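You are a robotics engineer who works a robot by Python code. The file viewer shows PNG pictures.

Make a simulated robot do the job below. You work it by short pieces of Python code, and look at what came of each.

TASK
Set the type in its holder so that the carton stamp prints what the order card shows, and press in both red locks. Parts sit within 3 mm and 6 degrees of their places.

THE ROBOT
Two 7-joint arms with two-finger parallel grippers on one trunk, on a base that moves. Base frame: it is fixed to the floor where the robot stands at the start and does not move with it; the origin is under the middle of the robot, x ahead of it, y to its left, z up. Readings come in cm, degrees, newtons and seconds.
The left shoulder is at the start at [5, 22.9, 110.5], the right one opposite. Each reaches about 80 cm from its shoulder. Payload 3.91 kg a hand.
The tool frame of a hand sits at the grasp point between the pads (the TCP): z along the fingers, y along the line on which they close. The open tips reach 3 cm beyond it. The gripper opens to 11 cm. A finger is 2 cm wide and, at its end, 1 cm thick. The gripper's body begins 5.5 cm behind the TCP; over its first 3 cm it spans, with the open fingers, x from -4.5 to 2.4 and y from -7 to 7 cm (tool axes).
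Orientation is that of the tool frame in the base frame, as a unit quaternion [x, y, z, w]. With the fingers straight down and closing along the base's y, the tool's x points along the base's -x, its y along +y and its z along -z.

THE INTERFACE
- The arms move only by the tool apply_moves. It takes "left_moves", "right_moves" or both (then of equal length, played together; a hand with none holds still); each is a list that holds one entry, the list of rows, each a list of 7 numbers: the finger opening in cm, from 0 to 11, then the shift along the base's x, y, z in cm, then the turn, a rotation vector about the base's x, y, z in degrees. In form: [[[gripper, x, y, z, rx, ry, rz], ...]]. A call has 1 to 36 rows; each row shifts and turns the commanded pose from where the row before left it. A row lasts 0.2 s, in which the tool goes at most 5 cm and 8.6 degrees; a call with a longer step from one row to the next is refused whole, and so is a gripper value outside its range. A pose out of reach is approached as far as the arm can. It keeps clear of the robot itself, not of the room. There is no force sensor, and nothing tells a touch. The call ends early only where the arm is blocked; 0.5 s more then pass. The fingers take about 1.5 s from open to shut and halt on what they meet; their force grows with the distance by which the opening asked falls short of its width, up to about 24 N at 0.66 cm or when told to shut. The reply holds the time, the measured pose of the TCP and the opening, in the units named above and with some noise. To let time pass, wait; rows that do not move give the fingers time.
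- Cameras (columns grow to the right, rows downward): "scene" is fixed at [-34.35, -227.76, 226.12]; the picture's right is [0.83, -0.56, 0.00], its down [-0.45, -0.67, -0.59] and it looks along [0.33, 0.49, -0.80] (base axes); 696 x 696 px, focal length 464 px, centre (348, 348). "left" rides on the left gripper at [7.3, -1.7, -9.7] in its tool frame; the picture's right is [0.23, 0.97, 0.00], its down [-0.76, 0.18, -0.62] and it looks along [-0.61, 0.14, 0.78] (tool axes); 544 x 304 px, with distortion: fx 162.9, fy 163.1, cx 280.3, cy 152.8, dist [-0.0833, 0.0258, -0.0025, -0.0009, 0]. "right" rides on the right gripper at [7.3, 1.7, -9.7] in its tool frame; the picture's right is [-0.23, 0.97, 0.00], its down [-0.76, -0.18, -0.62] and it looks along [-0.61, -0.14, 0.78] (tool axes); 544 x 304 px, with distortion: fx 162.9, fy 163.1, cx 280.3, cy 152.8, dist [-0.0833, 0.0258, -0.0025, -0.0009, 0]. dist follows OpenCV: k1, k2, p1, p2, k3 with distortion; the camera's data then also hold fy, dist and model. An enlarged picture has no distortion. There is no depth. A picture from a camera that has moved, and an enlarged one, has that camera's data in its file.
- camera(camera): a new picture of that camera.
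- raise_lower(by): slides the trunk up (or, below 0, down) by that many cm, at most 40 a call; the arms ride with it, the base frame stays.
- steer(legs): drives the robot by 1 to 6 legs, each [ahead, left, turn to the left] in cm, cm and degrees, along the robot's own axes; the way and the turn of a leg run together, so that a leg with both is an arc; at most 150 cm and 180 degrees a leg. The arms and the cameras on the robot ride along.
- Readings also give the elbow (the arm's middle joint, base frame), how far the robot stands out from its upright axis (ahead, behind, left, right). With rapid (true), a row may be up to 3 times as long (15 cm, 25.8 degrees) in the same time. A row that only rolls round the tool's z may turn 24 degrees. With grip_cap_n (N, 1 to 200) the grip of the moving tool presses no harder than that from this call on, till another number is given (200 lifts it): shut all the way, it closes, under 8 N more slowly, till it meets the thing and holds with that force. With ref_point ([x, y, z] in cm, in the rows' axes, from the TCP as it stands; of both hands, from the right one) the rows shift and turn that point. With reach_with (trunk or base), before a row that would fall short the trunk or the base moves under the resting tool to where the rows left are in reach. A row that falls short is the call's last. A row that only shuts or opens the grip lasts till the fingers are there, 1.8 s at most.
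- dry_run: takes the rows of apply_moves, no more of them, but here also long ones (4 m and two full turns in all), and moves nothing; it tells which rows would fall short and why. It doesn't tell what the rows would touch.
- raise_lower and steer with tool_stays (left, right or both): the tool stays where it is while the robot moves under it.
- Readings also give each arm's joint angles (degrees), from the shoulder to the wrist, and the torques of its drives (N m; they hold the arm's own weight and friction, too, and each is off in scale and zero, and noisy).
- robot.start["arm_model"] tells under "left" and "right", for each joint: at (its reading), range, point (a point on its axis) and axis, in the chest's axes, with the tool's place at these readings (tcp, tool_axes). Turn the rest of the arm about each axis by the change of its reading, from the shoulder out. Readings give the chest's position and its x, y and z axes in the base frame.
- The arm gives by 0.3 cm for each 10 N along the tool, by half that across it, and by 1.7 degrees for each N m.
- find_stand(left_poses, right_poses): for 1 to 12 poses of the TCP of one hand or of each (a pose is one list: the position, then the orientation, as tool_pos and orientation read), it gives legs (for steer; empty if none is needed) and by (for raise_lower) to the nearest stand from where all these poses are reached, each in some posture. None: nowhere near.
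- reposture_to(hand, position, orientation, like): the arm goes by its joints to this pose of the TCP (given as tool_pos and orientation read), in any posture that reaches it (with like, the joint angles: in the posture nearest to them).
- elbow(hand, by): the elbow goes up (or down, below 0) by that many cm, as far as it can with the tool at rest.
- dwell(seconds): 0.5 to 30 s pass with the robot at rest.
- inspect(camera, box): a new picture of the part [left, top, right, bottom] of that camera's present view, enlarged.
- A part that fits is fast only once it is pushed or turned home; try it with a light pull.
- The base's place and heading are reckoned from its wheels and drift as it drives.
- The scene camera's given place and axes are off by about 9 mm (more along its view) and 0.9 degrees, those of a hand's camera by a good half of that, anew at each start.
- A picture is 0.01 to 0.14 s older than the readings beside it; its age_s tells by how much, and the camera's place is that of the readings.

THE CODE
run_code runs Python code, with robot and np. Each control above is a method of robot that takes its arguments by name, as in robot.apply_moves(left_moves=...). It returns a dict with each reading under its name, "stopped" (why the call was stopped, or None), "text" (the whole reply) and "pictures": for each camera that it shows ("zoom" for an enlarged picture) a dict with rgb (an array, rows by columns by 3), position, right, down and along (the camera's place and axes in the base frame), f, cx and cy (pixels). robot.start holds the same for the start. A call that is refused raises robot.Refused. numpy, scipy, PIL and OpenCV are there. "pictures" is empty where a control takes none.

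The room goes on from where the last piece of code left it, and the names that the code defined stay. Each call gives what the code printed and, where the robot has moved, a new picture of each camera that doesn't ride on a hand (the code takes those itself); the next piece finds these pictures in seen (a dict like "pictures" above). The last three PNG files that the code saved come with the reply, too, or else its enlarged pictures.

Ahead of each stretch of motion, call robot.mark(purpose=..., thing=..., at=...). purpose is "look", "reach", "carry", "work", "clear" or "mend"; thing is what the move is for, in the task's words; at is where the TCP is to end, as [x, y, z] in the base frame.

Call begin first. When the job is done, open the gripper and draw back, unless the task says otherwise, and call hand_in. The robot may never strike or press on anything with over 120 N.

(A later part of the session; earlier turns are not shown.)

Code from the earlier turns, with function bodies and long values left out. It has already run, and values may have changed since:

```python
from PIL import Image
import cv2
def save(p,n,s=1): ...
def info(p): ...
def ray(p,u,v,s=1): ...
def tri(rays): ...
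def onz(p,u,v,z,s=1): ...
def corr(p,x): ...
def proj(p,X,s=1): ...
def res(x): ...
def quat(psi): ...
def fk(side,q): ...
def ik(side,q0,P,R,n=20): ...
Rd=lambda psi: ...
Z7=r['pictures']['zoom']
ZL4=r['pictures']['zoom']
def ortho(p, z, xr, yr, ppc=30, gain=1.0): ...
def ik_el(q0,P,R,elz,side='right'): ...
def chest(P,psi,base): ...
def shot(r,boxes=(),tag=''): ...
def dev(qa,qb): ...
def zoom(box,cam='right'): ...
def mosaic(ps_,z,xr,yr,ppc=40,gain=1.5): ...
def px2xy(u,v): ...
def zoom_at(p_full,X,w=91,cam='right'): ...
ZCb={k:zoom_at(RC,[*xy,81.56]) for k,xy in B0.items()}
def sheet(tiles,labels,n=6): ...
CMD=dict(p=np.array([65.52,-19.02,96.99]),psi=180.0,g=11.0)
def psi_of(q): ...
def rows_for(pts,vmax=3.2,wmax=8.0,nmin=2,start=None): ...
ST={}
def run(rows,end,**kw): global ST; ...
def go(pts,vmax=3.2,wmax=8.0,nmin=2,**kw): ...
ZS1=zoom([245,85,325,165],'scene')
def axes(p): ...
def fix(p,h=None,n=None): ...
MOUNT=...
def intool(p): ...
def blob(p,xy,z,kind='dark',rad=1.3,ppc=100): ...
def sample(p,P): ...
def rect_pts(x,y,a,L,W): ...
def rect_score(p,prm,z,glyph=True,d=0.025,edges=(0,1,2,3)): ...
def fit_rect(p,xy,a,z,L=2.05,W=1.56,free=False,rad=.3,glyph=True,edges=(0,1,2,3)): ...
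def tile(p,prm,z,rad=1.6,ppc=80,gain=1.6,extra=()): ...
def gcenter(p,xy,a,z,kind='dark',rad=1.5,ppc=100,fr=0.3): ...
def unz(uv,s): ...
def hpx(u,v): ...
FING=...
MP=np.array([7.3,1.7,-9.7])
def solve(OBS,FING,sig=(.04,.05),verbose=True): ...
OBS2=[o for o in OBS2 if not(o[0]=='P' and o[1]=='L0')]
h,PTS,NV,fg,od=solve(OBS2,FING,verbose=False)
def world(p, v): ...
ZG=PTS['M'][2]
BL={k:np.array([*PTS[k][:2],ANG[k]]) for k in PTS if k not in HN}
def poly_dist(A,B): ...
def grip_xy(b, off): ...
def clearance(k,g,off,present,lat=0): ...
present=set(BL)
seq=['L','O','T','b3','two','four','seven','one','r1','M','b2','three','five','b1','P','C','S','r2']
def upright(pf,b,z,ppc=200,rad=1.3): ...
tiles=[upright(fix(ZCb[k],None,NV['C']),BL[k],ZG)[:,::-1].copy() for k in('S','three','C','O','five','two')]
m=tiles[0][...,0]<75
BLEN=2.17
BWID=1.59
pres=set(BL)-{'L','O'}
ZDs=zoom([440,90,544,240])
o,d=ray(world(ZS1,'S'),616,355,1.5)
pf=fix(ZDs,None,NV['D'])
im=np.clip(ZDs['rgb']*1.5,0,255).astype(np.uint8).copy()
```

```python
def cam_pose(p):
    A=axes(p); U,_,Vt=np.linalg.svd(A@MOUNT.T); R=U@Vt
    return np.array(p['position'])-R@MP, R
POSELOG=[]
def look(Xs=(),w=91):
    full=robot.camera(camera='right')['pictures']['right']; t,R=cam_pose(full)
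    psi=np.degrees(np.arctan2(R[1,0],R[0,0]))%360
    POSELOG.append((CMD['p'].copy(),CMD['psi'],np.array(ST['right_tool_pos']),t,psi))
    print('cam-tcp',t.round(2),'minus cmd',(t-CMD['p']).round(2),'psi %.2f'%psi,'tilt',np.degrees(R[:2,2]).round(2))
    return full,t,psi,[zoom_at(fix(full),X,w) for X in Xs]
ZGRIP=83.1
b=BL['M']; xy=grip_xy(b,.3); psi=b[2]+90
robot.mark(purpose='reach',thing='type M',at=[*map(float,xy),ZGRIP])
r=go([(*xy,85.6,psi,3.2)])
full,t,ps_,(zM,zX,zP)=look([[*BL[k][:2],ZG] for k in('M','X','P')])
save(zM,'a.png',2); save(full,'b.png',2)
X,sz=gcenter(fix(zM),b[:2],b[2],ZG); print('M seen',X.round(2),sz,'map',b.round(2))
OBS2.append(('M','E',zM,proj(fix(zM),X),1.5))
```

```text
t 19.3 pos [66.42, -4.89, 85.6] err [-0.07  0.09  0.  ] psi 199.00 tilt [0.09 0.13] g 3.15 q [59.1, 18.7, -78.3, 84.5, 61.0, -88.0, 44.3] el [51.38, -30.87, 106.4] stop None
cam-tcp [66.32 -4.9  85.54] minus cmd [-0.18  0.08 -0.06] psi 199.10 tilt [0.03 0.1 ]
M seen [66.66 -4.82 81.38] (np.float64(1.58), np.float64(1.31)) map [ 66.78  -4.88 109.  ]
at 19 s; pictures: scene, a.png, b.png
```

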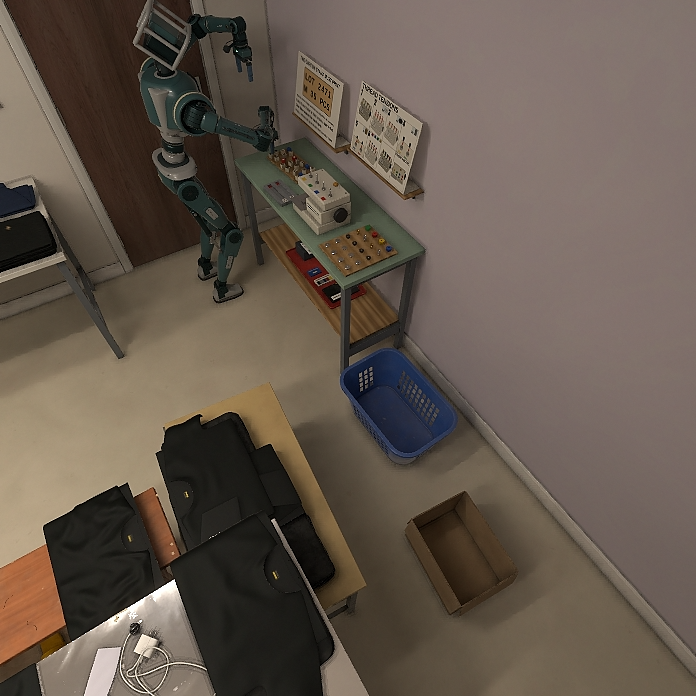

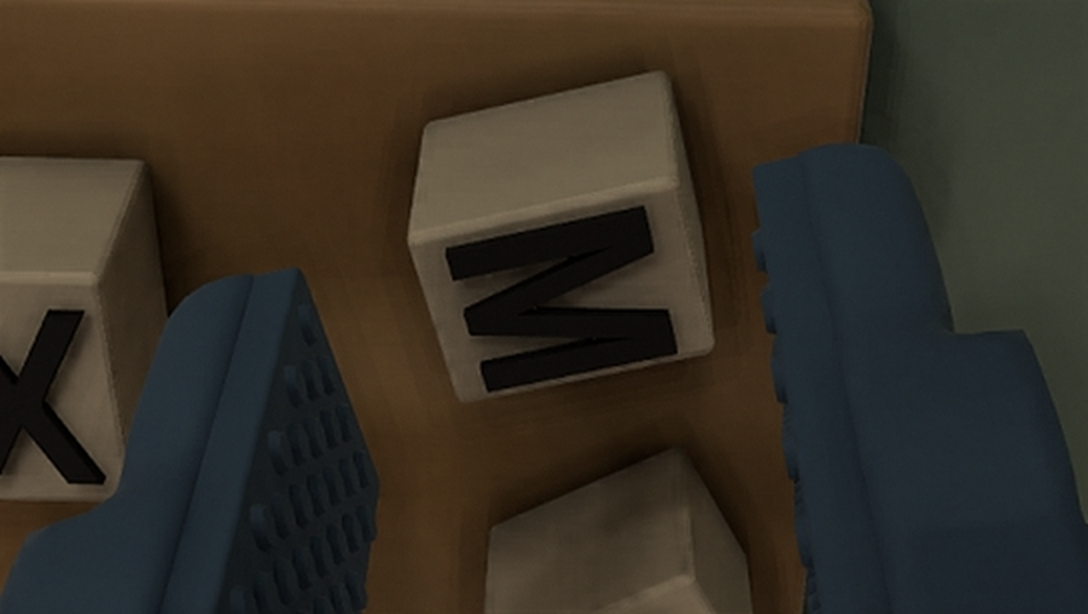

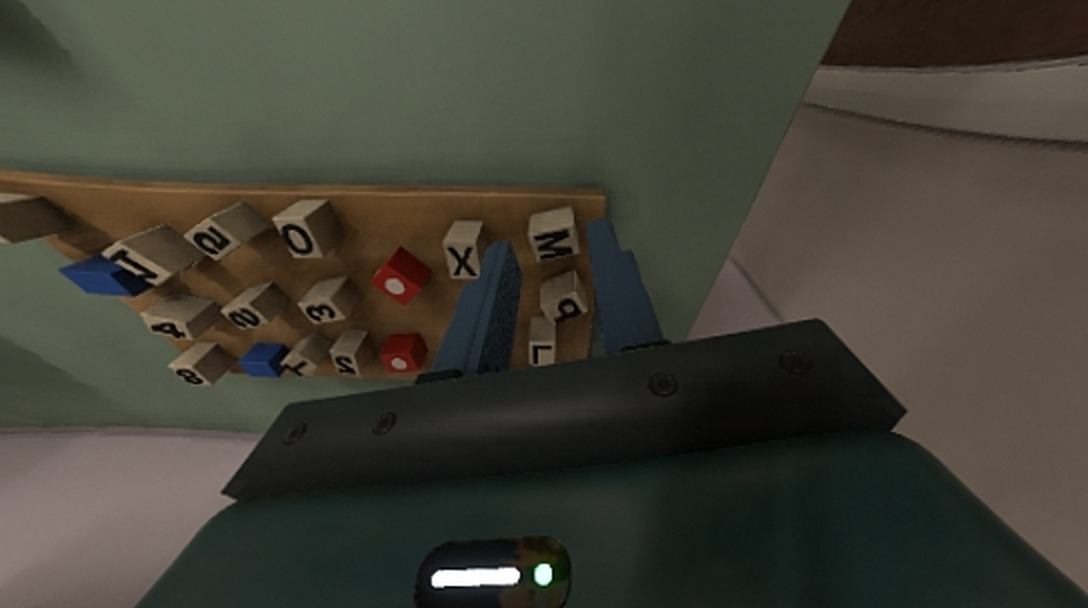

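```python
ZE={k:zoom_at(fix(full),[*BL[k][:2],ZG]) for k in('X','P','L','O','five','three','S','r1','r2','two','one')}
tiles=[];labs=[]
for k,p in ZE.items():
    z=ZG if k[0]!='r' else PTS['r1'][2]; pf=fix(p)
    X,sz=gcenter(pf,BL[k][:2],BL[k][2],z,'light' if k[0]=='r' else 'dark'); print(k,(X[:2]-BL[k][:2]).round(2),[float(v) for v in sz])
    tiles.append(tile(pf,np.r_[X[:2],BL[k][2],2.17,1.59],z)); labs.append(k)
    if k!='one': OBS2.append((k,'E',p,proj(pf,X),1.2))
sheet(tiles,labs,6).save('a.png')
FING+=[(zM,(299,267),1,-1,3.15),(zM,(379,490),-1,-1,3.15),(zM,(752,167),1,1,3.15)]
h,PTS_,NV_,fg,od_=solve(OBS2,FING,sig=(.07,.06))
for k in('M','L','C','eight','r1','1sn','2en'): print(k,PTS_[k].round(2),(PTS_[k]-PTS[k]).round(2))
```

```text
X [-0.11  0.07] [1.65, 1.2]
P [-0.11  0.08] [1.61, 1.33]
L [-0.13  0.08] [1.7, 1.19]
O [-0.08  0.09] [1.6, 1.36]
five [-0.07  0.1 ] [1.7, 1.09]
three [-0.12  0.11] [1.67, 1.12]
S [-0.1   0.15] [1.71, 1.25]
r1 [-0.09  0.09] [0.96, 0.97]
r2 [-0.1   0.11] [0.96, 0.98]
two [-0.09  0.12] [1.69, 1.14]
one [ 0.27 -0.56] [2.21, 2.71]
cost 24.3 h [ 0.229  0.291  0.31  -0.148  0.388  0.312] +- [0.032 0.05  0.068 0.126 0.12  0.088] tool shift [-0.462  0.127  0.061] fg [0.976 0.089 2.998] od [-0.06  0.03 -0.09]
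C [-0.03  0.15  0.04  0.01 -0.    0.06]
D [-0.02 -0.05 -0.01 -0.01  0.   -0.01]
A [-0.06 -0.08 -0.02 -0.03  0.02  0.  ]
B [ 0.03  0.07 -0.03  0.04 -0.01 -0.01]
L0 [ 0.58  0.13 -0.05  0.05 -0.09 -0.25]
S [ 0.66 -0.48  0.18 -0.53 -0.71  0.01]
E [ 0.07 -0.02  0.02  0.   -0.01 -0.03]
big res [] fing [ 0.  -0.  -0.1  0.4  0.1 -0.2  0.1  0.3 -0.7  0.  -0.3  0.3  0.3 -0.1
  0.4 -1.3  0.1 -0. ]
sd M [0.057 0.061 0.111] sd holder [0.094 0.139 0.12 ]
M [66.74 -4.83 81.4 ] [-0.04  0.05  0.01]
L [74.35 -4.89 81.4 ] [-0.03  0.05  0.02]
C [ 68.62 -31.49  81.4 ] [-0.02  0.03  0.02]
eight [ 79.29 -29.47  81.4 ] [-0.    0.04  0.02]
r1 [ 70.14 -13.1   81.12] [-0.03  0.05  0.02]
1sn [ 56.99 -42.65  79.89] [-0.03  0.01  0.  ]
2en [ 51.91 -28.12  79.89] [-0.03  0.04  0.  ]
at 19 s; pictures: a.png
```

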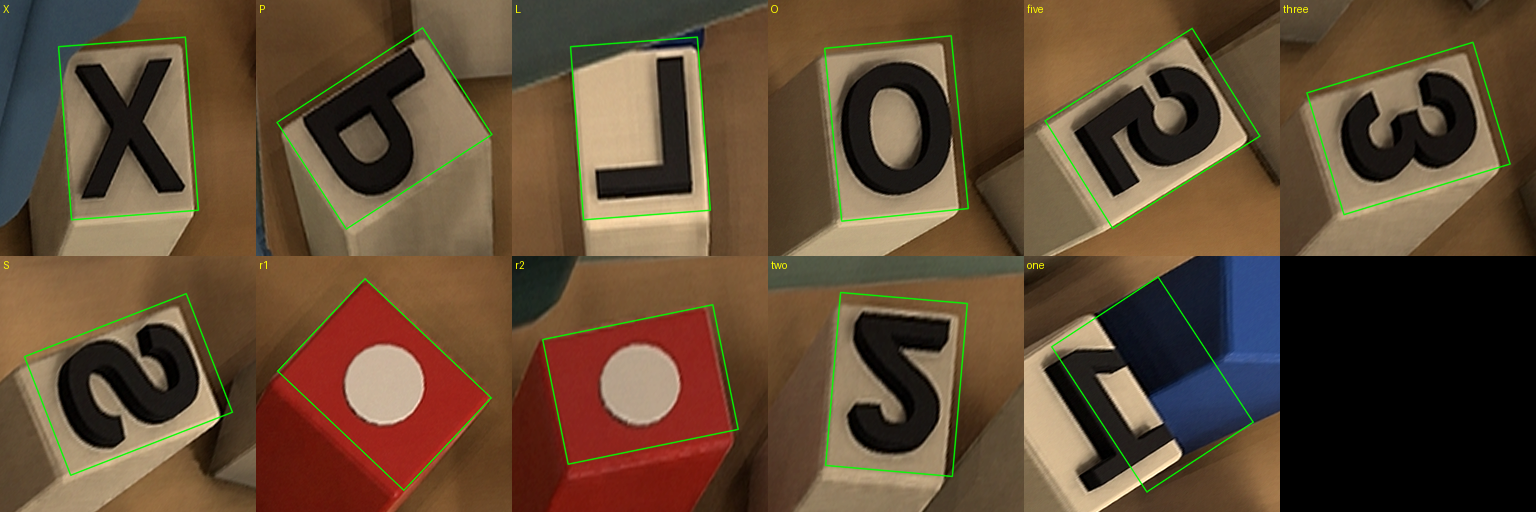

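```python
HE=h.copy(); PTS=PTS_; NV=NV_; od=od_; ZG=PTS['M'][2]; ZH=PTS['1sn'][2]
for k in PTS:
    if k in BL: BL[k][:2]=PTS[k][:2]
tv=np.mean([PTS[c+'e'+e]-PTS[c+'s'+e] for c in'12' for e in'nf'],0)[:2]; HLEN=np.linalg.norm(tv); tv/=HLEN; nv_=np.array([tv[1],-tv[0]])
HPSI=np.degrees(np.arctan2(tv[1],tv[0])); START={c:(PTS[c+'sn']+PTS[c+'sf'])[:2]/2 for c in'12'}
print(HPSI,HLEN,START)
def slot(c,s_): return START[c]+tv*s_
def grip(g=0,cap=16):
    return run([[g,0,0,0,0,0,0]],[*CMD['p'],CMD['psi'],g],grip_cap_n=cap)
X,sz=gcenter(fix(zM),BL['M'][:2],BL['M'][2],ZG)
xy=CMD['p'][:2]+grip_xy(np.r_[X[:2],BL['M'][2]],.3)-t[:2]; print(xy-CMD['p'][:2])
go([(*xy,ZGRIP,CMD['psi'],3.2)],vmax=1.2)
r=grip()
assert 1.6<r['right_grip_width']<2.4
d=slot('2',.8+.25+.3); ZHOV=84.65
robot.mark(purpose='carry',thing='type M',at=[*map(float,slot('2',1.1)),83.15])
p0=CMD['p'].copy(); ps0=CMD['psi']
go([(*p0[:2],85.9,ps0,0),(*(p0[:2]*.85+d*.15),88,ps0*.85+HPSI*.15,0),(*(p0[:2]*.1+d*.9),87.5,ps0*.08+HPSI*.92,0),(*d,ZHOV,HPSI,0)])
full,t,ps_,(z1,)=look([[*slot('2',1),80.6]])
z2=zoom_at(fix(full),[*slot('2',3),80],160)
save(z1,'a.png',2); save(z2,'b.png',2); save(full,'c.png',2)
```

```text
91.95764259710441 14.702697252624086 {'1': array([ 58.13882532, -42.60343208]), '2': array([ 53.5639768 , -42.78855463])}
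[ 0.04750644 -0.01220628]
t 20.2 pos [66.41, -4.9, 83.17] err [-0.13  0.09  0.07] psi 199.00 tilt [0. 0.] g 3.15 q [57.1, 17.9, -79.2, 81.6, 59.3, -85.3, 43.2] el [51.16, -30.43, 105.81] stop None
t 21.2 pos [66.41, -4.89, 83.17] err [-0.13  0.1   0.07] psi 199.00 tilt [0. 0.] g 2.13 q [57.2, 17.9, -79.2, 81.6, 59.3, -85.3, 43.2] el [51.16, -30.43, 105.81] stop None
t 25.2 pos [53.36, -41.34, 84.76] err [-0.16  0.1   0.11] psi 92.11 tilt [ 0.33 -0.16] g 2.13 q [30.7, 82.8, -61.0, 111.3, 71.5, -64.7, 118.8] el [29.27, -53.66, 117.24] stop None
cam-tcp [ 53.3  -41.4   84.74] minus cmd [-0.22  0.04  0.09] psi 92.04 tilt [ 0.18 -0.21]
at 25 s; pictures: scene, a.png, b.png, c.png
```

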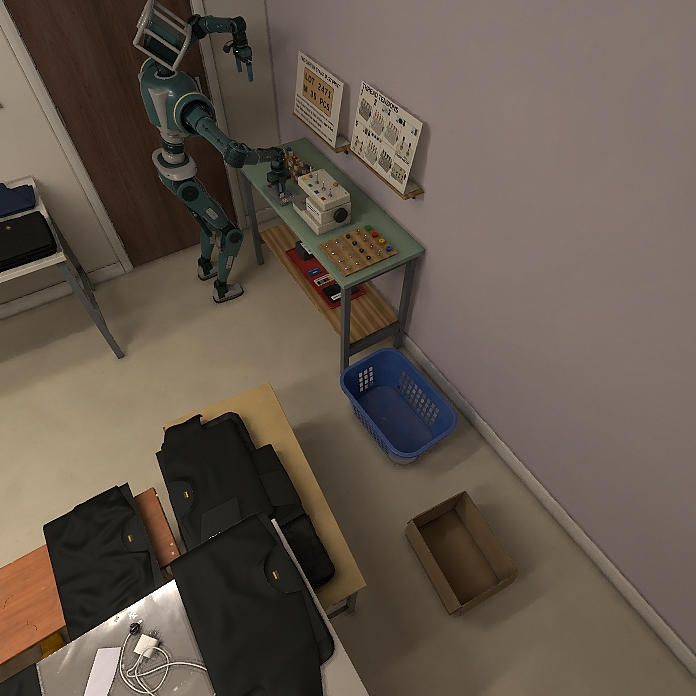

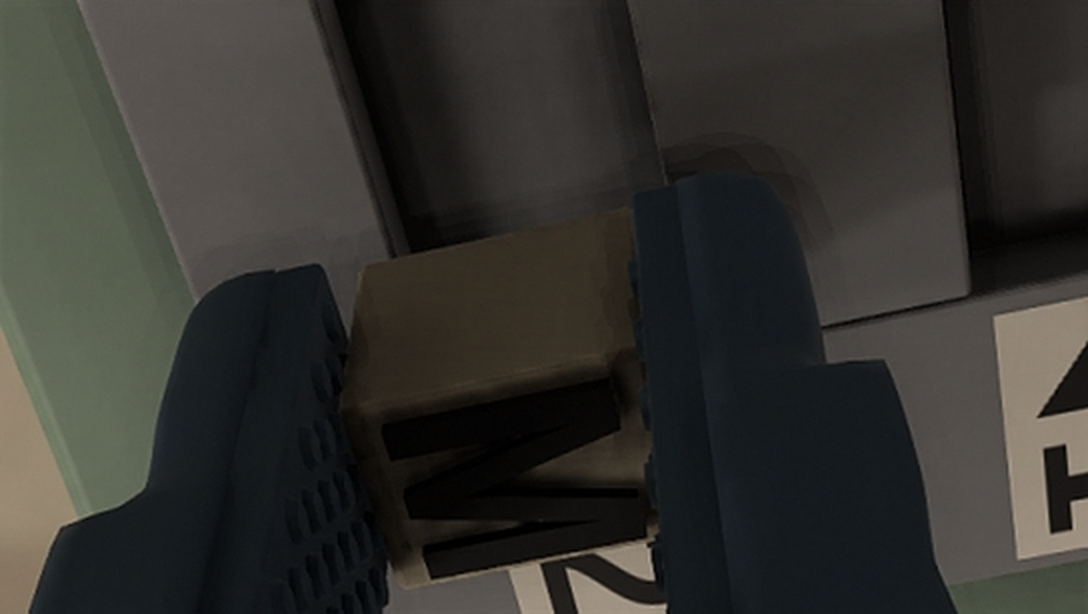

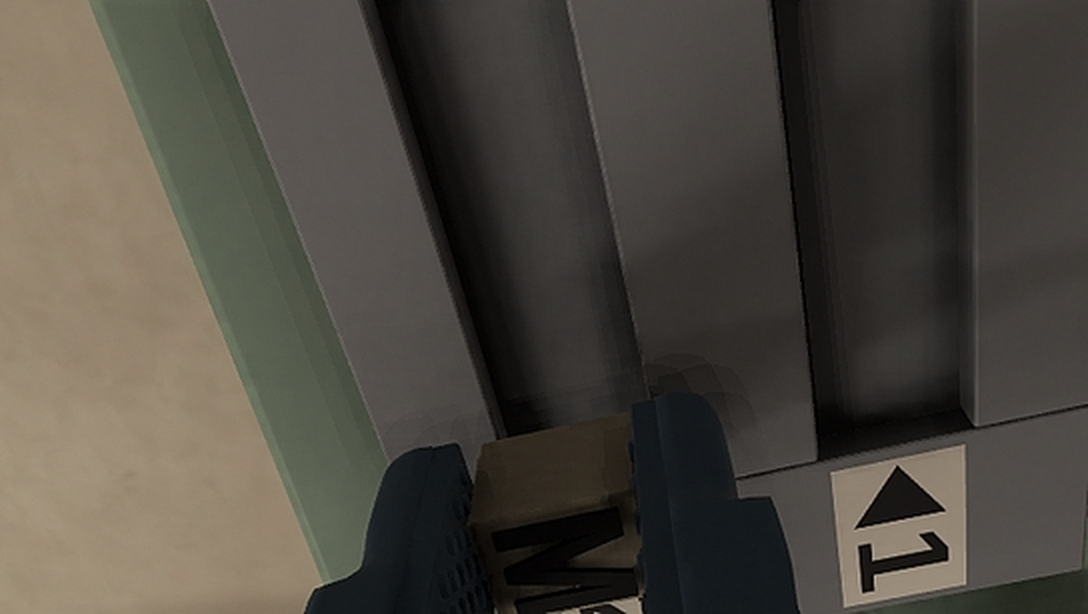

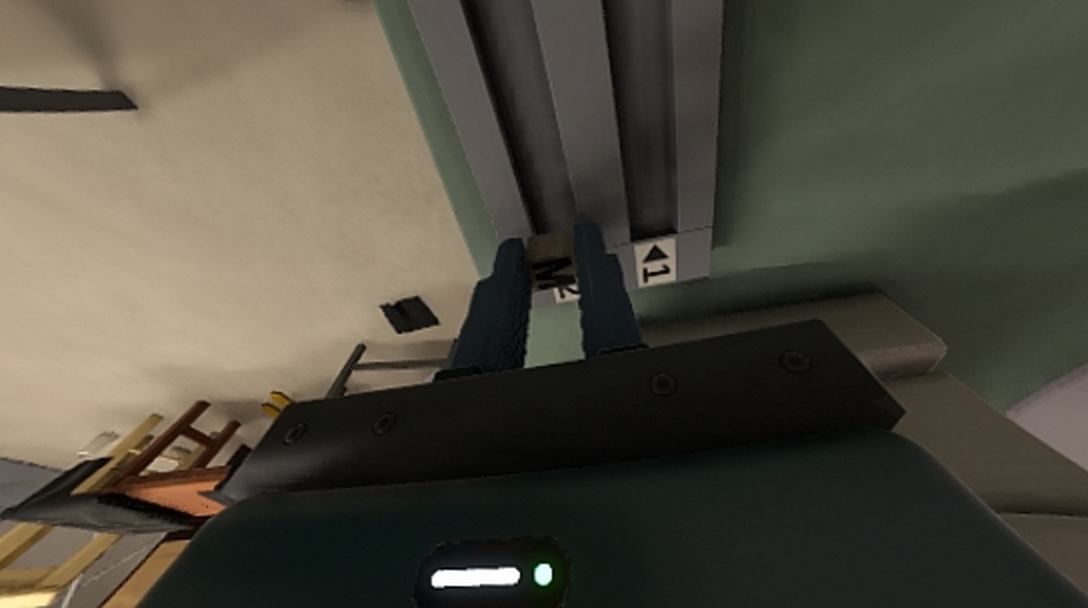

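```python
def hpt(c,s_,l,z):
    s_=np.asarray(s_,float); l=np.asarray(l,float); s_,l=np.broadcast_arrays(s_,l)
    P=START[c]+s_[...,None]*tv+l[...,None]*nv_; return np.concatenate([P,np.full(s_.shape+(1,),z)],-1)
def hview(pf,c,sr,lr,z,ppc=80,gain=2.2):
    S,Lt=np.meshgrid(np.arange(sr[1],sr[0],-1/ppc),np.arange(lr[1],lr[0],-1/ppc))
    uv=proj(pf,hpt(c,S,Lt,z)).astype(np.float32)
    return np.clip(cv2.remap(pf['rgb'].astype(np.uint8),uv[...,0],uv[...,1],cv2.INTER_CUBIC)*gain,0,255).astype(np.uint8)
z3=zoom_at(fix(full),hpt('2',5,1.5,ZH),170)
a=hview(fix(z3),'2',(-3,10),(-3.5,8),ZH); b=hview(fix(z2),'2',(-3,10),(-3.5,8),ZH); a[b.sum(2)>0]=b[b.sum(2)>0]
for l in(-1.15,1.15,3.43,5.73): cv2.line(a,(0,int((8-l)*80)),(120,int((8-l)*80)),(0,255,0),1); cv2.line(a,(500,int((8-l)*80)),(560,int((8-l)*80)),(0,255,0),1)
cv2.line(a,(800,0),(800,100),(0,255,0),1)
Image.fromarray(a).save('a.png')
import matplotlib; matplotlib.use('Agg'); import matplotlib.pyplot as plt
l=np.arange(-3.5,8,.01); plt.figure(figsize=(14,5))
for p_,sr in((z2,(2.8,4.2)),(z3,(6,7.5))):
    S,Lt=np.meshgrid(np.linspace(*sr,40),l); v=sample(fix(p_),hpt('2',S,Lt,ZH)).mean((1,2)); plt.plot(l,v)
plt.grid(); plt.xticks(np.arange(-3.5,8,.5)); plt.savefig('b.png')
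pt=fix(intool(z1)); 
for uv,zt in(((364,264),4.3),((632,208),4.3),((340,410),1.85),((405,588),1.85),((648,541),1.85)): print(onz(pt,*uv,zt,2).round(2))
```

```text
Traceback (most recent call last):
  File "code36", line 14, in <module>
    import matplotlib; matplotlib.use('Agg'); import matplotlib.pyplot as plt
    ^^^^^^^^^^^^^^^^^
ModuleNotFoundError: No module named 'matplotlib'
at 25 s; pictures: a.png
```

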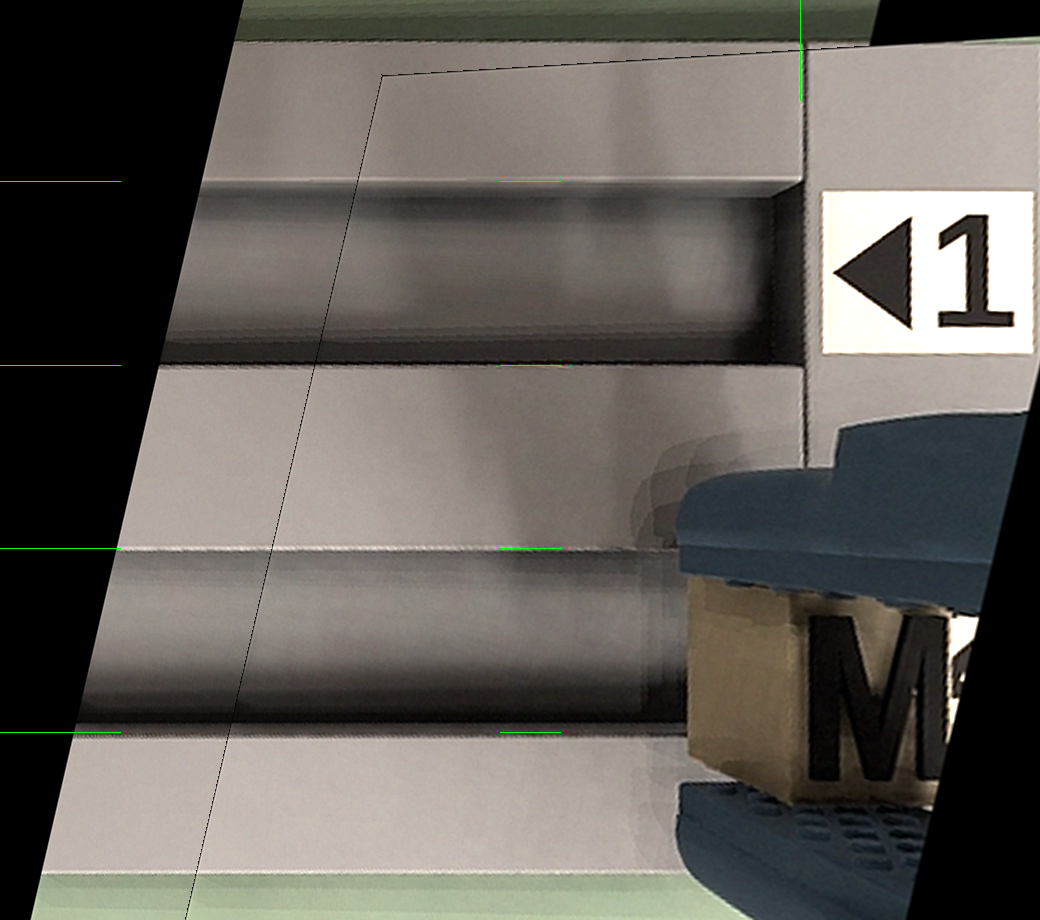

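```python
HW=5.2
def holder_edges(c,full,sr=None):
    """lateral offset and yaw of the holder as seen in this picture's frame"""
    t,R=cam_pose(full); sg=1 if R[1,0]>0 else -1
    s0=(t[:2]-START[c])@tv; lc=2.29 if c=='2' else -2.29; out=[]
    lo,hi=(s0+1.5,s0+7) if sg>0 else (s0-7,s0-1.5)
    lo=max(lo,-2.7); hi=min(hi,15.6)
    for side in(-1,1):
        l0=lc+side*HW; p=fix(zoom_at(fix(full),hpt(c,(lo+hi)/2,l0,ZH),130))
        l=l0+side*np.arange(-.6,.6,.01)
        for s_ in np.linspace(lo,hi,12):
            S,Lt=np.meshgrid(s_+np.linspace(-.15,.15,7),l); P=hpt(c,S,Lt,ZH); uv=proj(p,P)
            if uv[...,0].min()<2 or uv[...,0].max()>541 or uv[...,1].min()<2 or uv[...,1].max()>304: continue
            v=sample(p,P).mean(1); ch=np.log(v[:,1]+3)-.5*np.log(v[:,0]+3)-.5*np.log(v[:,2]+3)
            a,b=ch[:25].mean(),ch[-25:].mean()
            if b-a<.06 or abs(a)>.06: continue
            out.append((s_,side,l[0]+side*.01*np.clip((b-ch)/(b-a),0,1).sum()))
    return np.array(out),lc,s0
def holder_fit(c,full):
    E,lc,s0=holder_edges(c,full)
    A=np.c_[np.ones(len(E)),E[:,0]-s0,E[:,1]]; y=E[:,2]-lc; w=np.ones(len(E))
    for i in range(5):
        x=np.linalg.lstsq(A*w[:,None],y*w,rcond=None)[0]; e=y-A@x; w=1/np.sqrt(1+(e/.02)**2)
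    print('holder: n',(E[:,1]<0).sum(),(E[:,1]>0).sum(),'lat %.3f yaw %.2f halfwidth %.3f rms %.3f'%(x[0],-np.degrees(x[1]),x[2],e.std()))
    return x
x=holder_fit('2',full)
print('tcp in channel frame: s %.3f l %.3f'%((t[:2]-START['2'])@tv,(t[:2]-START['2'])@nv_))
pt=fix(intool(z1))
for uv,zt in(((364,264),4.3),((632,208),4.3),((340,410),1.85),((405,588),1.85),((648,541),1.85)): print(onz(pt,*uv,zt,2).round(2))
zb=zoom_at(fix(full),t+[0,0,-2.2]); save(zb,'a.png',2)
X,sz=gcenter(fix(zb),t[:2]-.3*tv,HPSI-90,t[2]-1.75,fr=.25); print('glyph in tool',cam_pose(full)[1].T@(X-t),sz)
Image.fromarray(tile(fix(zb),np.r_[X[:2],HPSI-90,2.17,1.59],X[2],ppc=150,gain=3)).save('b.png')
```

```text
holder: n 11 9 lat -0.001 yaw -0.02 halfwidth 5.209 rms 0.008
tcp in channel frame: s 1.396 l -0.215
[ 0.29 -1.12  4.3 ]
[0.26 1.06 4.3 ]
[ 0.41 -1.08  1.85]
[-1.16 -1.06  1.85]
[-1.17  0.78  1.85]
glyph in tool [-0.19109962 -0.02399189  1.75065495] (np.float64(1.59), np.float64(0.96))
at 25 s; pictures: a.png, b.png
```

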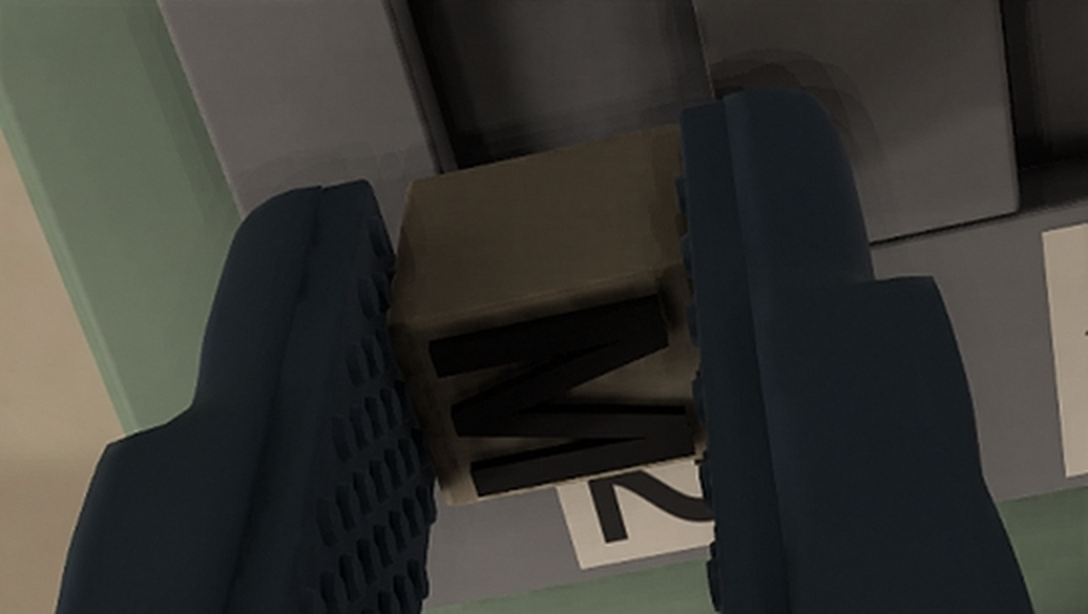

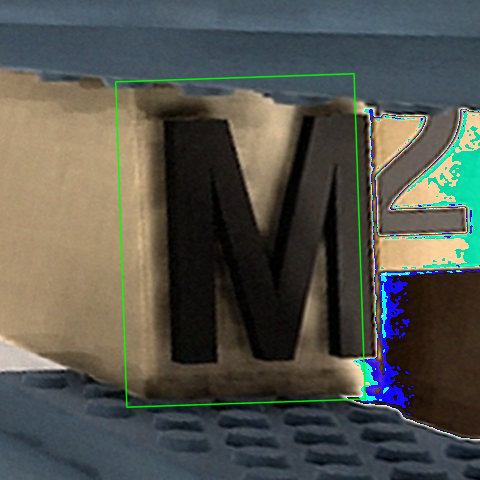

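```python
pe=fix(intool(zM)); tE=POSELOG[0][3]; print(tE)
for zt in (4.15,4.25,4.35):
    top=[onz(pe,*uv,zt,2) for uv in((410,243),(678,183),(462,402),(713,351))]
    o,d=ray(pe,427,125,2); b1_=o+d*(top[0][0]-o[0])/d[0]; o,d=ray(pe,662,70,2); b2_=o+d*(top[1][0]-o[0])/d[0]
    print(np.round(top,2).tolist(),b1_.round(2),b2_.round(2))
ph=fix(intool(zb))
for zt in (1.75,1.85,1.95):
    top=[onz(ph,*uv,zt,2) for uv in((390,322),(660,267),(452,504))]
    o,d=ray(ph,413,181,2); b1_=o+d*(top[0][0]-o[0])/d[0]; o,d=ray(ph,678,125,2); b2_=o+d*(top[1][0]-o[0])/d[0]
    print(np.round(top,2).tolist(),b1_.round(2),b2_.round(2))
```

```text
[66.31882297 -4.90063583 85.54479619]
[[0.44, -1.08, 4.15], [0.44, 1.07, 4.15], [-1.05, -1.07, 4.15], [-1.06, 1.05, 4.15]] [ 0.44 -1.08  6.41] [0.44 1.02 6.42]
[[0.39, -1.1, 4.25], [0.4, 1.06, 4.25], [-1.1, -1.09, 4.25], [-1.12, 1.04, 4.25]] [ 0.39 -1.1   6.53] [0.4  1.02 6.53]
[[0.34, -1.12, 4.35], [0.35, 1.06, 4.35], [-1.16, -1.12, 4.35], [-1.17, 1.04, 4.35]] [ 0.34 -1.13  6.64] [0.35 1.01 6.65]
[[0.5, -1.03, 1.75], [0.48, 0.86, 1.75], [-1.09, -1.04, 1.75]] [ 0.5  -1.01  3.83] [0.48 1.07 3.81]
[[0.44, -1.05, 1.85], [0.43, 0.85, 1.85], [-1.16, -1.06, 1.85]] [ 0.44 -1.03  3.94] [0.43 1.06 3.93]
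[[0.39, -1.08, 1.95], [0.37, 0.84, 1.95], [-1.22, -1.09, 1.95]] [ 0.39 -1.06  4.06] [0.37 1.05 4.05]
at 25 s; pictures: none, as the robot has not moved
```

```python
def rel(ds=0,dl=0,dz=0,dpsi=0,g=None):
    p=CMD['p']+np.r_[ds*tv+dl*nv_,dz]; return (*p,CMD['psi']+dpsi,CMD['g'] if g is None else g)
go([rel(.08,.22,-.42)],nmin=2)
full,t,ps_,(zb,)=look([CMD['p']+[0,0,-2.4]]); x=holder_fit('2',full)
print('tcp in channel frame: s %.3f l %.3f'%((t[:2]-START['2'])@tv,(t[:2]-START['2'])@nv_-x[0]))
save(zb,'a.png',2)
```

```text
t 25.9 pos [53.71, -41.28, 84.41] err [-0.02  0.07  0.18] psi 92.11 tilt [ 0.17 -0.16] g 2.13 q [30.7, 81.9, -61.1, 110.5, 71.1, -64.8, 118.7] el [29.43, -53.04, 116.4] stop None
cam-tcp [ 53.54 -41.38  84.23] minus cmd [-0.19 -0.03 -0.  ] psi 92.13 tilt [ 0.13 -0.16]
holder: n 11 9 lat 0.005 yaw -0.05 halfwidth 5.174 rms 0.006
tcp in channel frame: s 1.403 l 0.024
at 26 s; pictures: scene, a.png
```

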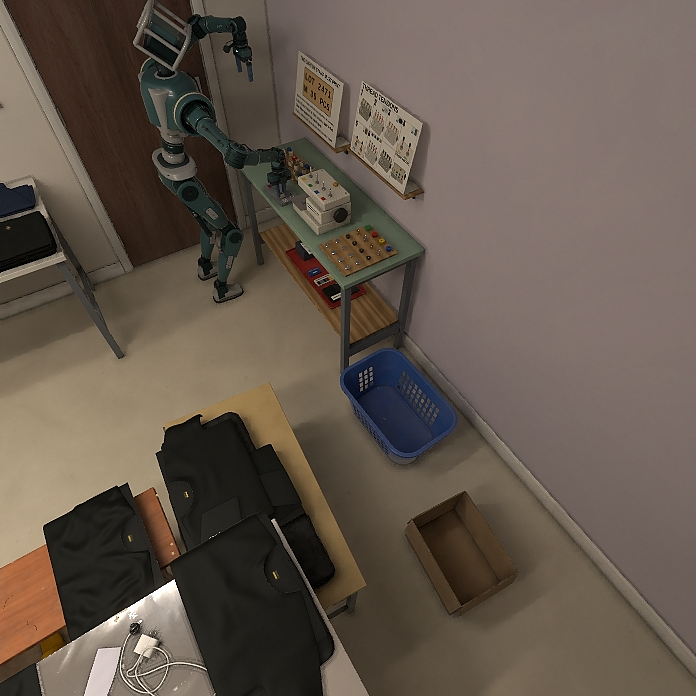

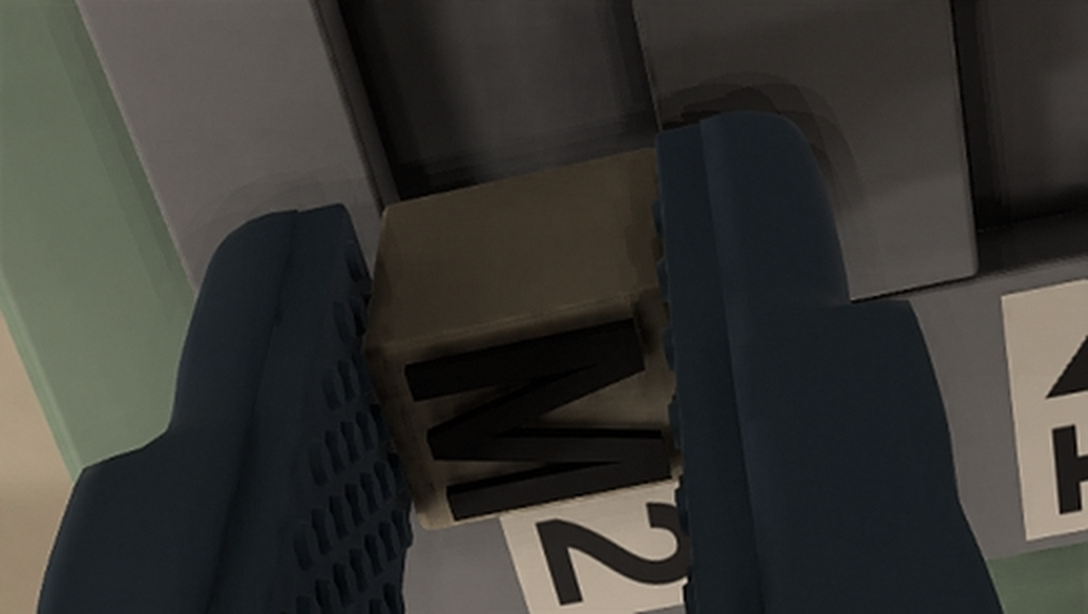

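```python
def adj(p,full,x):
    """calibrated picture, shifted so that the holder lies where the map has it"""
    q=fix(p); pos=q['position'].copy(); c0=START['2']+2.29*nv_; k=HW/x[2]
    lcam=(pos[:2]-c0)@nv_
    dl=-x[0]*k+(k-1)*lcam; dz=(k-1)*(pos[2]-ZH)
    q['position']=pos+np.r_[dl*nv_,dz]; return q,np.r_[dl*nv_,dz]
q,dd=adj(zb,full,x); tt=t+dd
J=onz(q,977,275,ZH,2); print('joint s',(J[:2]-START['2'])@tv,'l',(J[:2]-START['2'])@nv_,'tcp',(tt[:2]-START['2'])@tv,(tt[:2]-START['2'])@nv_,tt[2])
gap=(tt[:2]-J[:2])@tv-1.30; print('gap',gap)
assert .08<gap<.4
go([rel(0,0,-1.17)],vmax=.4)
go([rel(-gap-.02,0,0)])
full,t,ps_,(zb,)=look([CMD['p']+[0,0,-2.4]]); x=holder_fit('2',full); save(zb,'a.png',2)
save(zoom([262,170,312,220],'scene'),'b.png',1.5)
print(ST['right_joint torques'])
```

```text
joint s -0.10793931277908964 l 3.4296189151287075 tcp 1.4034897558569557 0.021117075581808184 84.29682730703979
gap 0.21142906863604516
t 26.9 pos [53.8, -41.27, 83.14] err [0.07 0.08 0.08] psi 92.11 tilt [ 0.17 -0.32] g 2.13 q [29.9, 80.5, -61.6, 109.1, 69.9, -63.9, 118.8] el [29.59, -53.18, 115.78] stop None
t 27.6 pos [53.61, -41.36, 83.22] err [-0.13  0.22  0.16] psi 92.27 tilt [ 0.17 -0.32] g 2.13 q [29.8, 80.8, -61.6, 108.8, 70.2, -63.5, 118.2] el [30.0, -53.12, 116.0] stop None
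cam-tcp [ 53.64 -41.53  83.16] minus cmd [-0.1   0.06  0.1 ] psi 92.20 tilt [ 0.22 -0.16]
holder: n 11 9 lat 0.104 yaw 0.03 halfwidth 5.227 rms 0.009
[6.08, 8.65, 5.43, 0.86, -0.16, 0.23, 0.01]
at 28 s; pictures: scene, a.png, b.png
```

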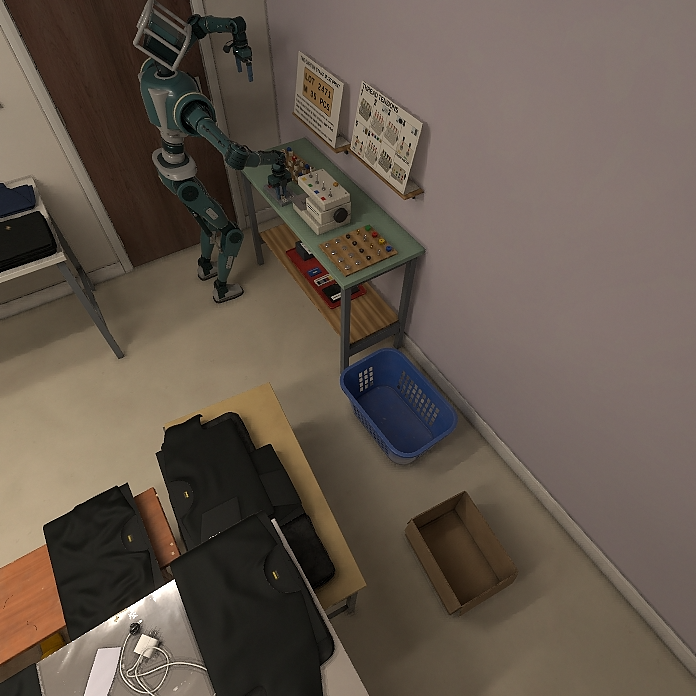

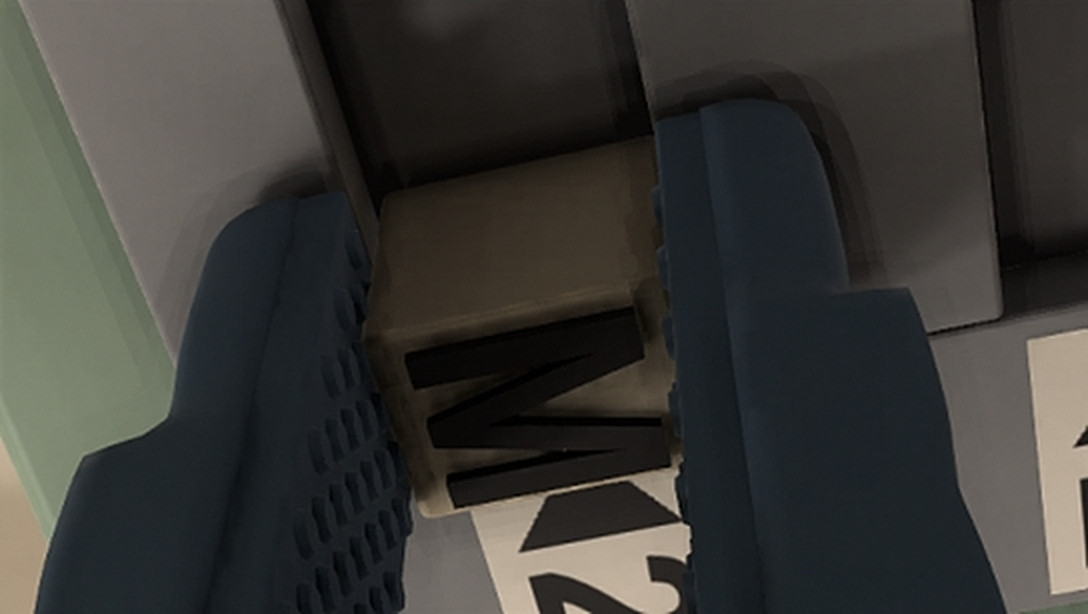

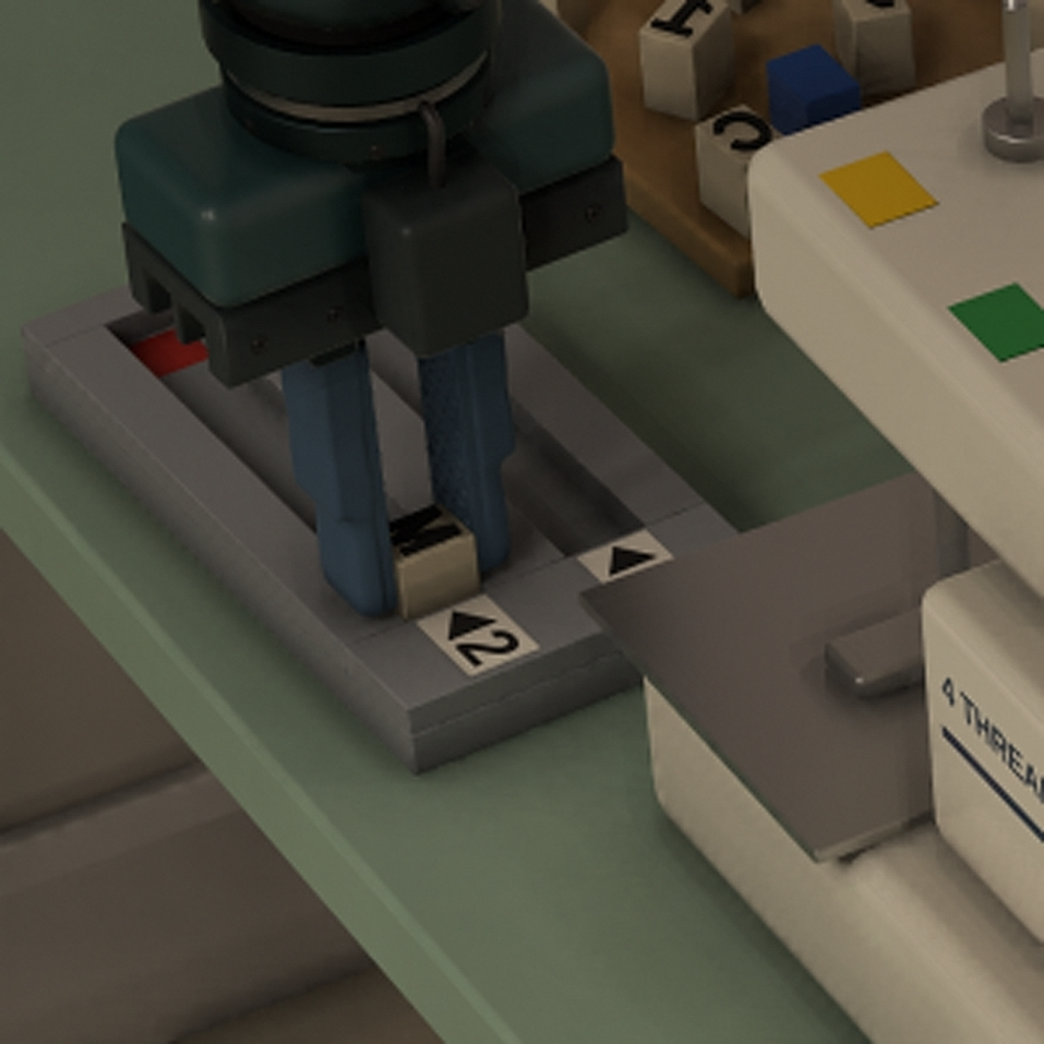

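```python
q,dd=adj(zb,full,x); tt=t+dd
J=onz(q,1002,317,ZH,2); print('joint s',(J[:2]-START['2'])@tv,'l',(J[:2]-START['2'])@nv_,'tcp',(tt[:2]-START['2'])@tv,(tt[:2]-START['2'])@nv_,tt[2])
robot.mark(purpose='clear',thing='type M',at=[*map(float,CMD['p'][:2]),86.0])
grip(3.1)
full,t,ps_,(zb,)=look([CMD['p']+[0,0,-2.4]]); x=holder_fit('2',full); save(zb,'a.png',2)
q,dd=adj(zb,full,x); tt=t+dd; print(tt)
Image.fromarray(hview(q,'2',(-1.5,3),(-2,4),81.32,150,3)).save('b.png')
```

```text
joint s -0.04530406800620437 l 3.4345757164980903 tcp 1.2579550738672898 0.016377103482802757 83.08953114265064
t 28.2 pos [53.63, -41.38, 83.23] err [-0.11  0.2   0.17] psi 92.27 tilt [ 0.17 -0.32] g 3.12 q [29.8, 80.8, -61.6, 108.8, 70.2, -63.5, 118.3] el [30.0, -53.12, 116.0] stop None
cam-tcp [ 53.65 -41.54  83.17] minus cmd [-0.09  0.04  0.11] psi 92.19 tilt [ 0.23 -0.17]
holder: n 11 9 lat 0.096 yaw -0.04 halfwidth 5.230 rms 0.008
[ 53.55720612 -41.54223267  83.09219233]
at 28 s; pictures: scene, a.png, b.png
```

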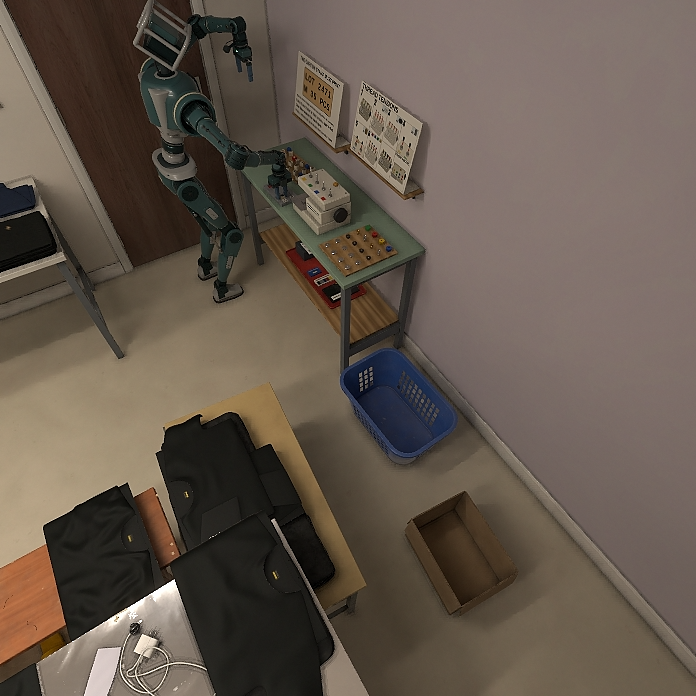

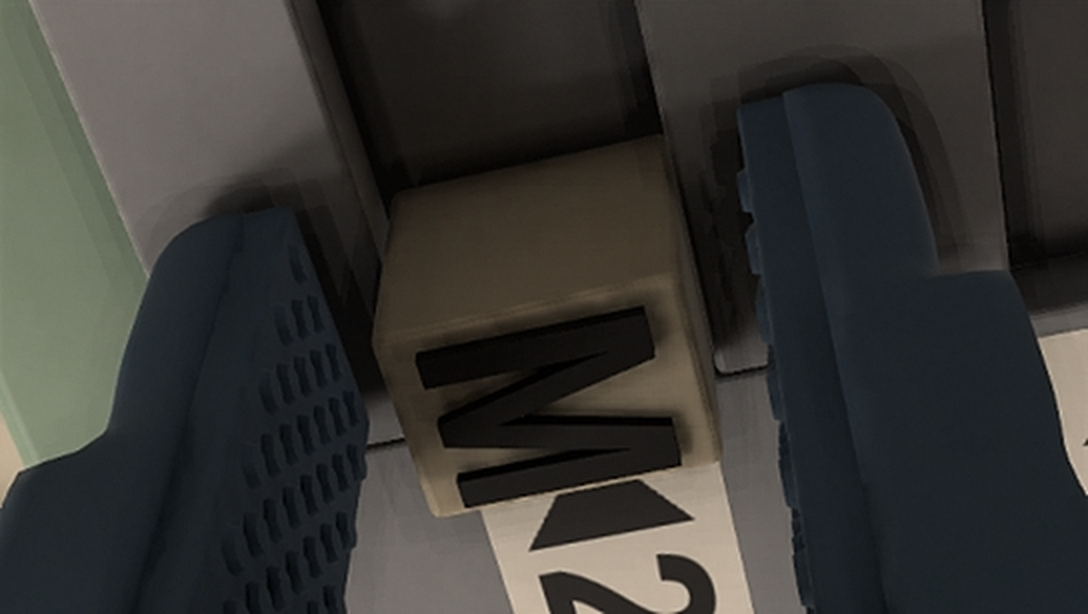

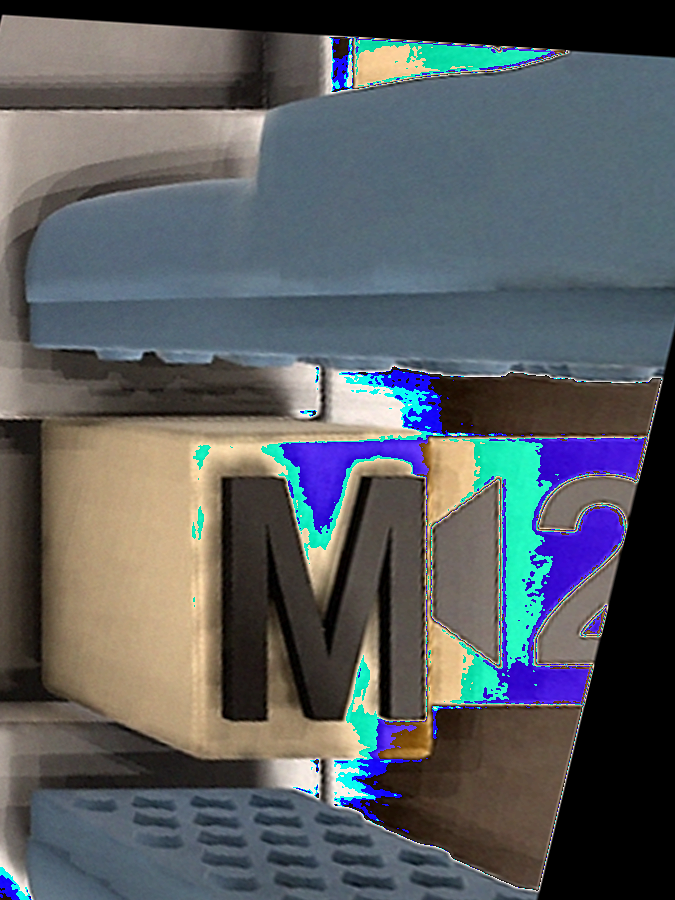

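```python
CMD['p']=CMD['p']+[-.17,.03,.04]
present=set(BL)-{'M'}
pres=set(present)
for k in['b2','three','five','b3','P','C','S','L','O','T','b1','two','four','seven','one','r1','r2']:
    print(k,[(g,off,[(float(a),b) for a,b in clearance(k,g,off,pres)]) for g in(2.7,3.2) for off in((-.7,-.35,.35) if k in('b2','b3','T') else(.3,))]); pres.discard(k)
```

```text
b2 [(2.7, -0.7, [(0.22, 'T'), (1.6, 'eight')]), (2.7, -0.35, [(0.03, 'T'), (1.61, 'eight')]), (2.7, 0.35, [(-0.02, 'T'), (1.56, 'four')]), (3.2, -0.7, [(0.02, 'T'), (1.35, 'eight')]), (3.2, -0.35, [(-0.03, 'T'), (1.36, 'eight')]), (3.2, 0.35, [(-0.15, 'T'), (1.37, 'eight')])]
three [(2.7, 0.3, [(1.35, 'r1'), (1.37, 'S')]), (3.2, 0.3, [(1.1, 'r1'), (1.12, 'S')])]
five [(2.7, 0.3, [(1.14, 'O'), (1.67, 'one')]), (3.2, 0.3, [(0.92, 'O'), (1.42, 'one')])]
b3 [(2.7, -0.7, [(0.32, 'four'), (1.78, 'C')]), (2.7, -0.35, [(0.51, 'one'), (1.44, 'C')]), (2.7, 0.35, [(0.13, 'one'), (0.74, 'C')]), (3.2, -0.7, [(0.38, 'four'), (1.76, 'C')]), (3.2, -0.35, [(0.3, 'one'), (1.41, 'C')]), (3.2, 0.35, [(-0.01, 'one'), (0.72, 'C')])]
P [(2.7, 0.3, [(3.22, 'L'), (0.74, 'L')]), (3.2, 0.3, [(3.46, 'L'), (0.62, 'L')])]
C [(2.7, 0.3, [(1.58, 'one'), (5.32, 'one')]), (3.2, 0.3, [(1.34, 'one'), (5.57, 'one')])]
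S [(2.7, 0.3, [(1.61, 'four'), (2.15, 'T')]), (3.2, 0.3, [(1.36, 'four'), (2.24, 'T')])]
L [(2.7, 0.3, [(0.82, 'b1'), (2.42, 'K')]), (3.2, 0.3, [(0.57, 'b1'), (2.42, 'K')])]
O [(2.7, 0.3, [(1.24, 'r1'), (3.85, 'r1')]), (3.2, 0.3, [(1.21, 'r1'), (4.05, 'r1')])]
T [(2.7, -0.7, [(3.41, 'two'), (0.49, 'two')]), (2.7, -0.35, [(3.27, 'two'), (0.25, 'two')]), (2.7, 0.35, [(3.08, 'two'), (-0.05, 'two')]), (3.2, -0.7, [(3.39, 'four'), (0.3, 'two')]), (3.2, -0.35, [(3.5, 'two'), (0.07, 'two')]), (3.2, 0.35, [(3.33, 'two'), (-0.17, 'two')])]
b1 [(2.7, 0.3, [(4.13, 'seven'), (0.88, 'seven')]), (3.2, 0.3, [(4.37, 'seven'), (0.69, 'seven')])]
two [(2.7, 0.3, [(1.58, 'r2'), (2.12, 'r2')]), (3.2, 0.3, [(1.66, 'r2'), (2.22, 'r2')])]
four [(2.7, 0.3, [(2.77, 'eight'), (2.78, 'eight')]), (3.2, 0.3, [(2.85, 'eight'), (2.91, 'eight')])]
seven [(2.7, 0.3, [(0.4, 'K'), (2.36, 'r2')]), (3.2, 0.3, [(0.19, 'K'), (2.36, 'r2')])]
one [(2.7, 0.3, [(6.7, 'eight'), (9.07, 'eight')]), (3.2, 0.3, [(6.59, 'eight'), (9.26, 'eight')])]
r1 [(2.7, 0.3, [(1.21, 'K'), (3.15, 'X')]), (3.2, 0.3, [(0.96, 'K'), (3.32, 'X')])]
r2 [(2.7, 0.3, [(2.55, 'K'), (6.33, 'K')]), (3.2, 0.3, [(2.3, 'K'), (6.58, 'K')])]
at 28 s; pictures: none, as the robot has not moved
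```

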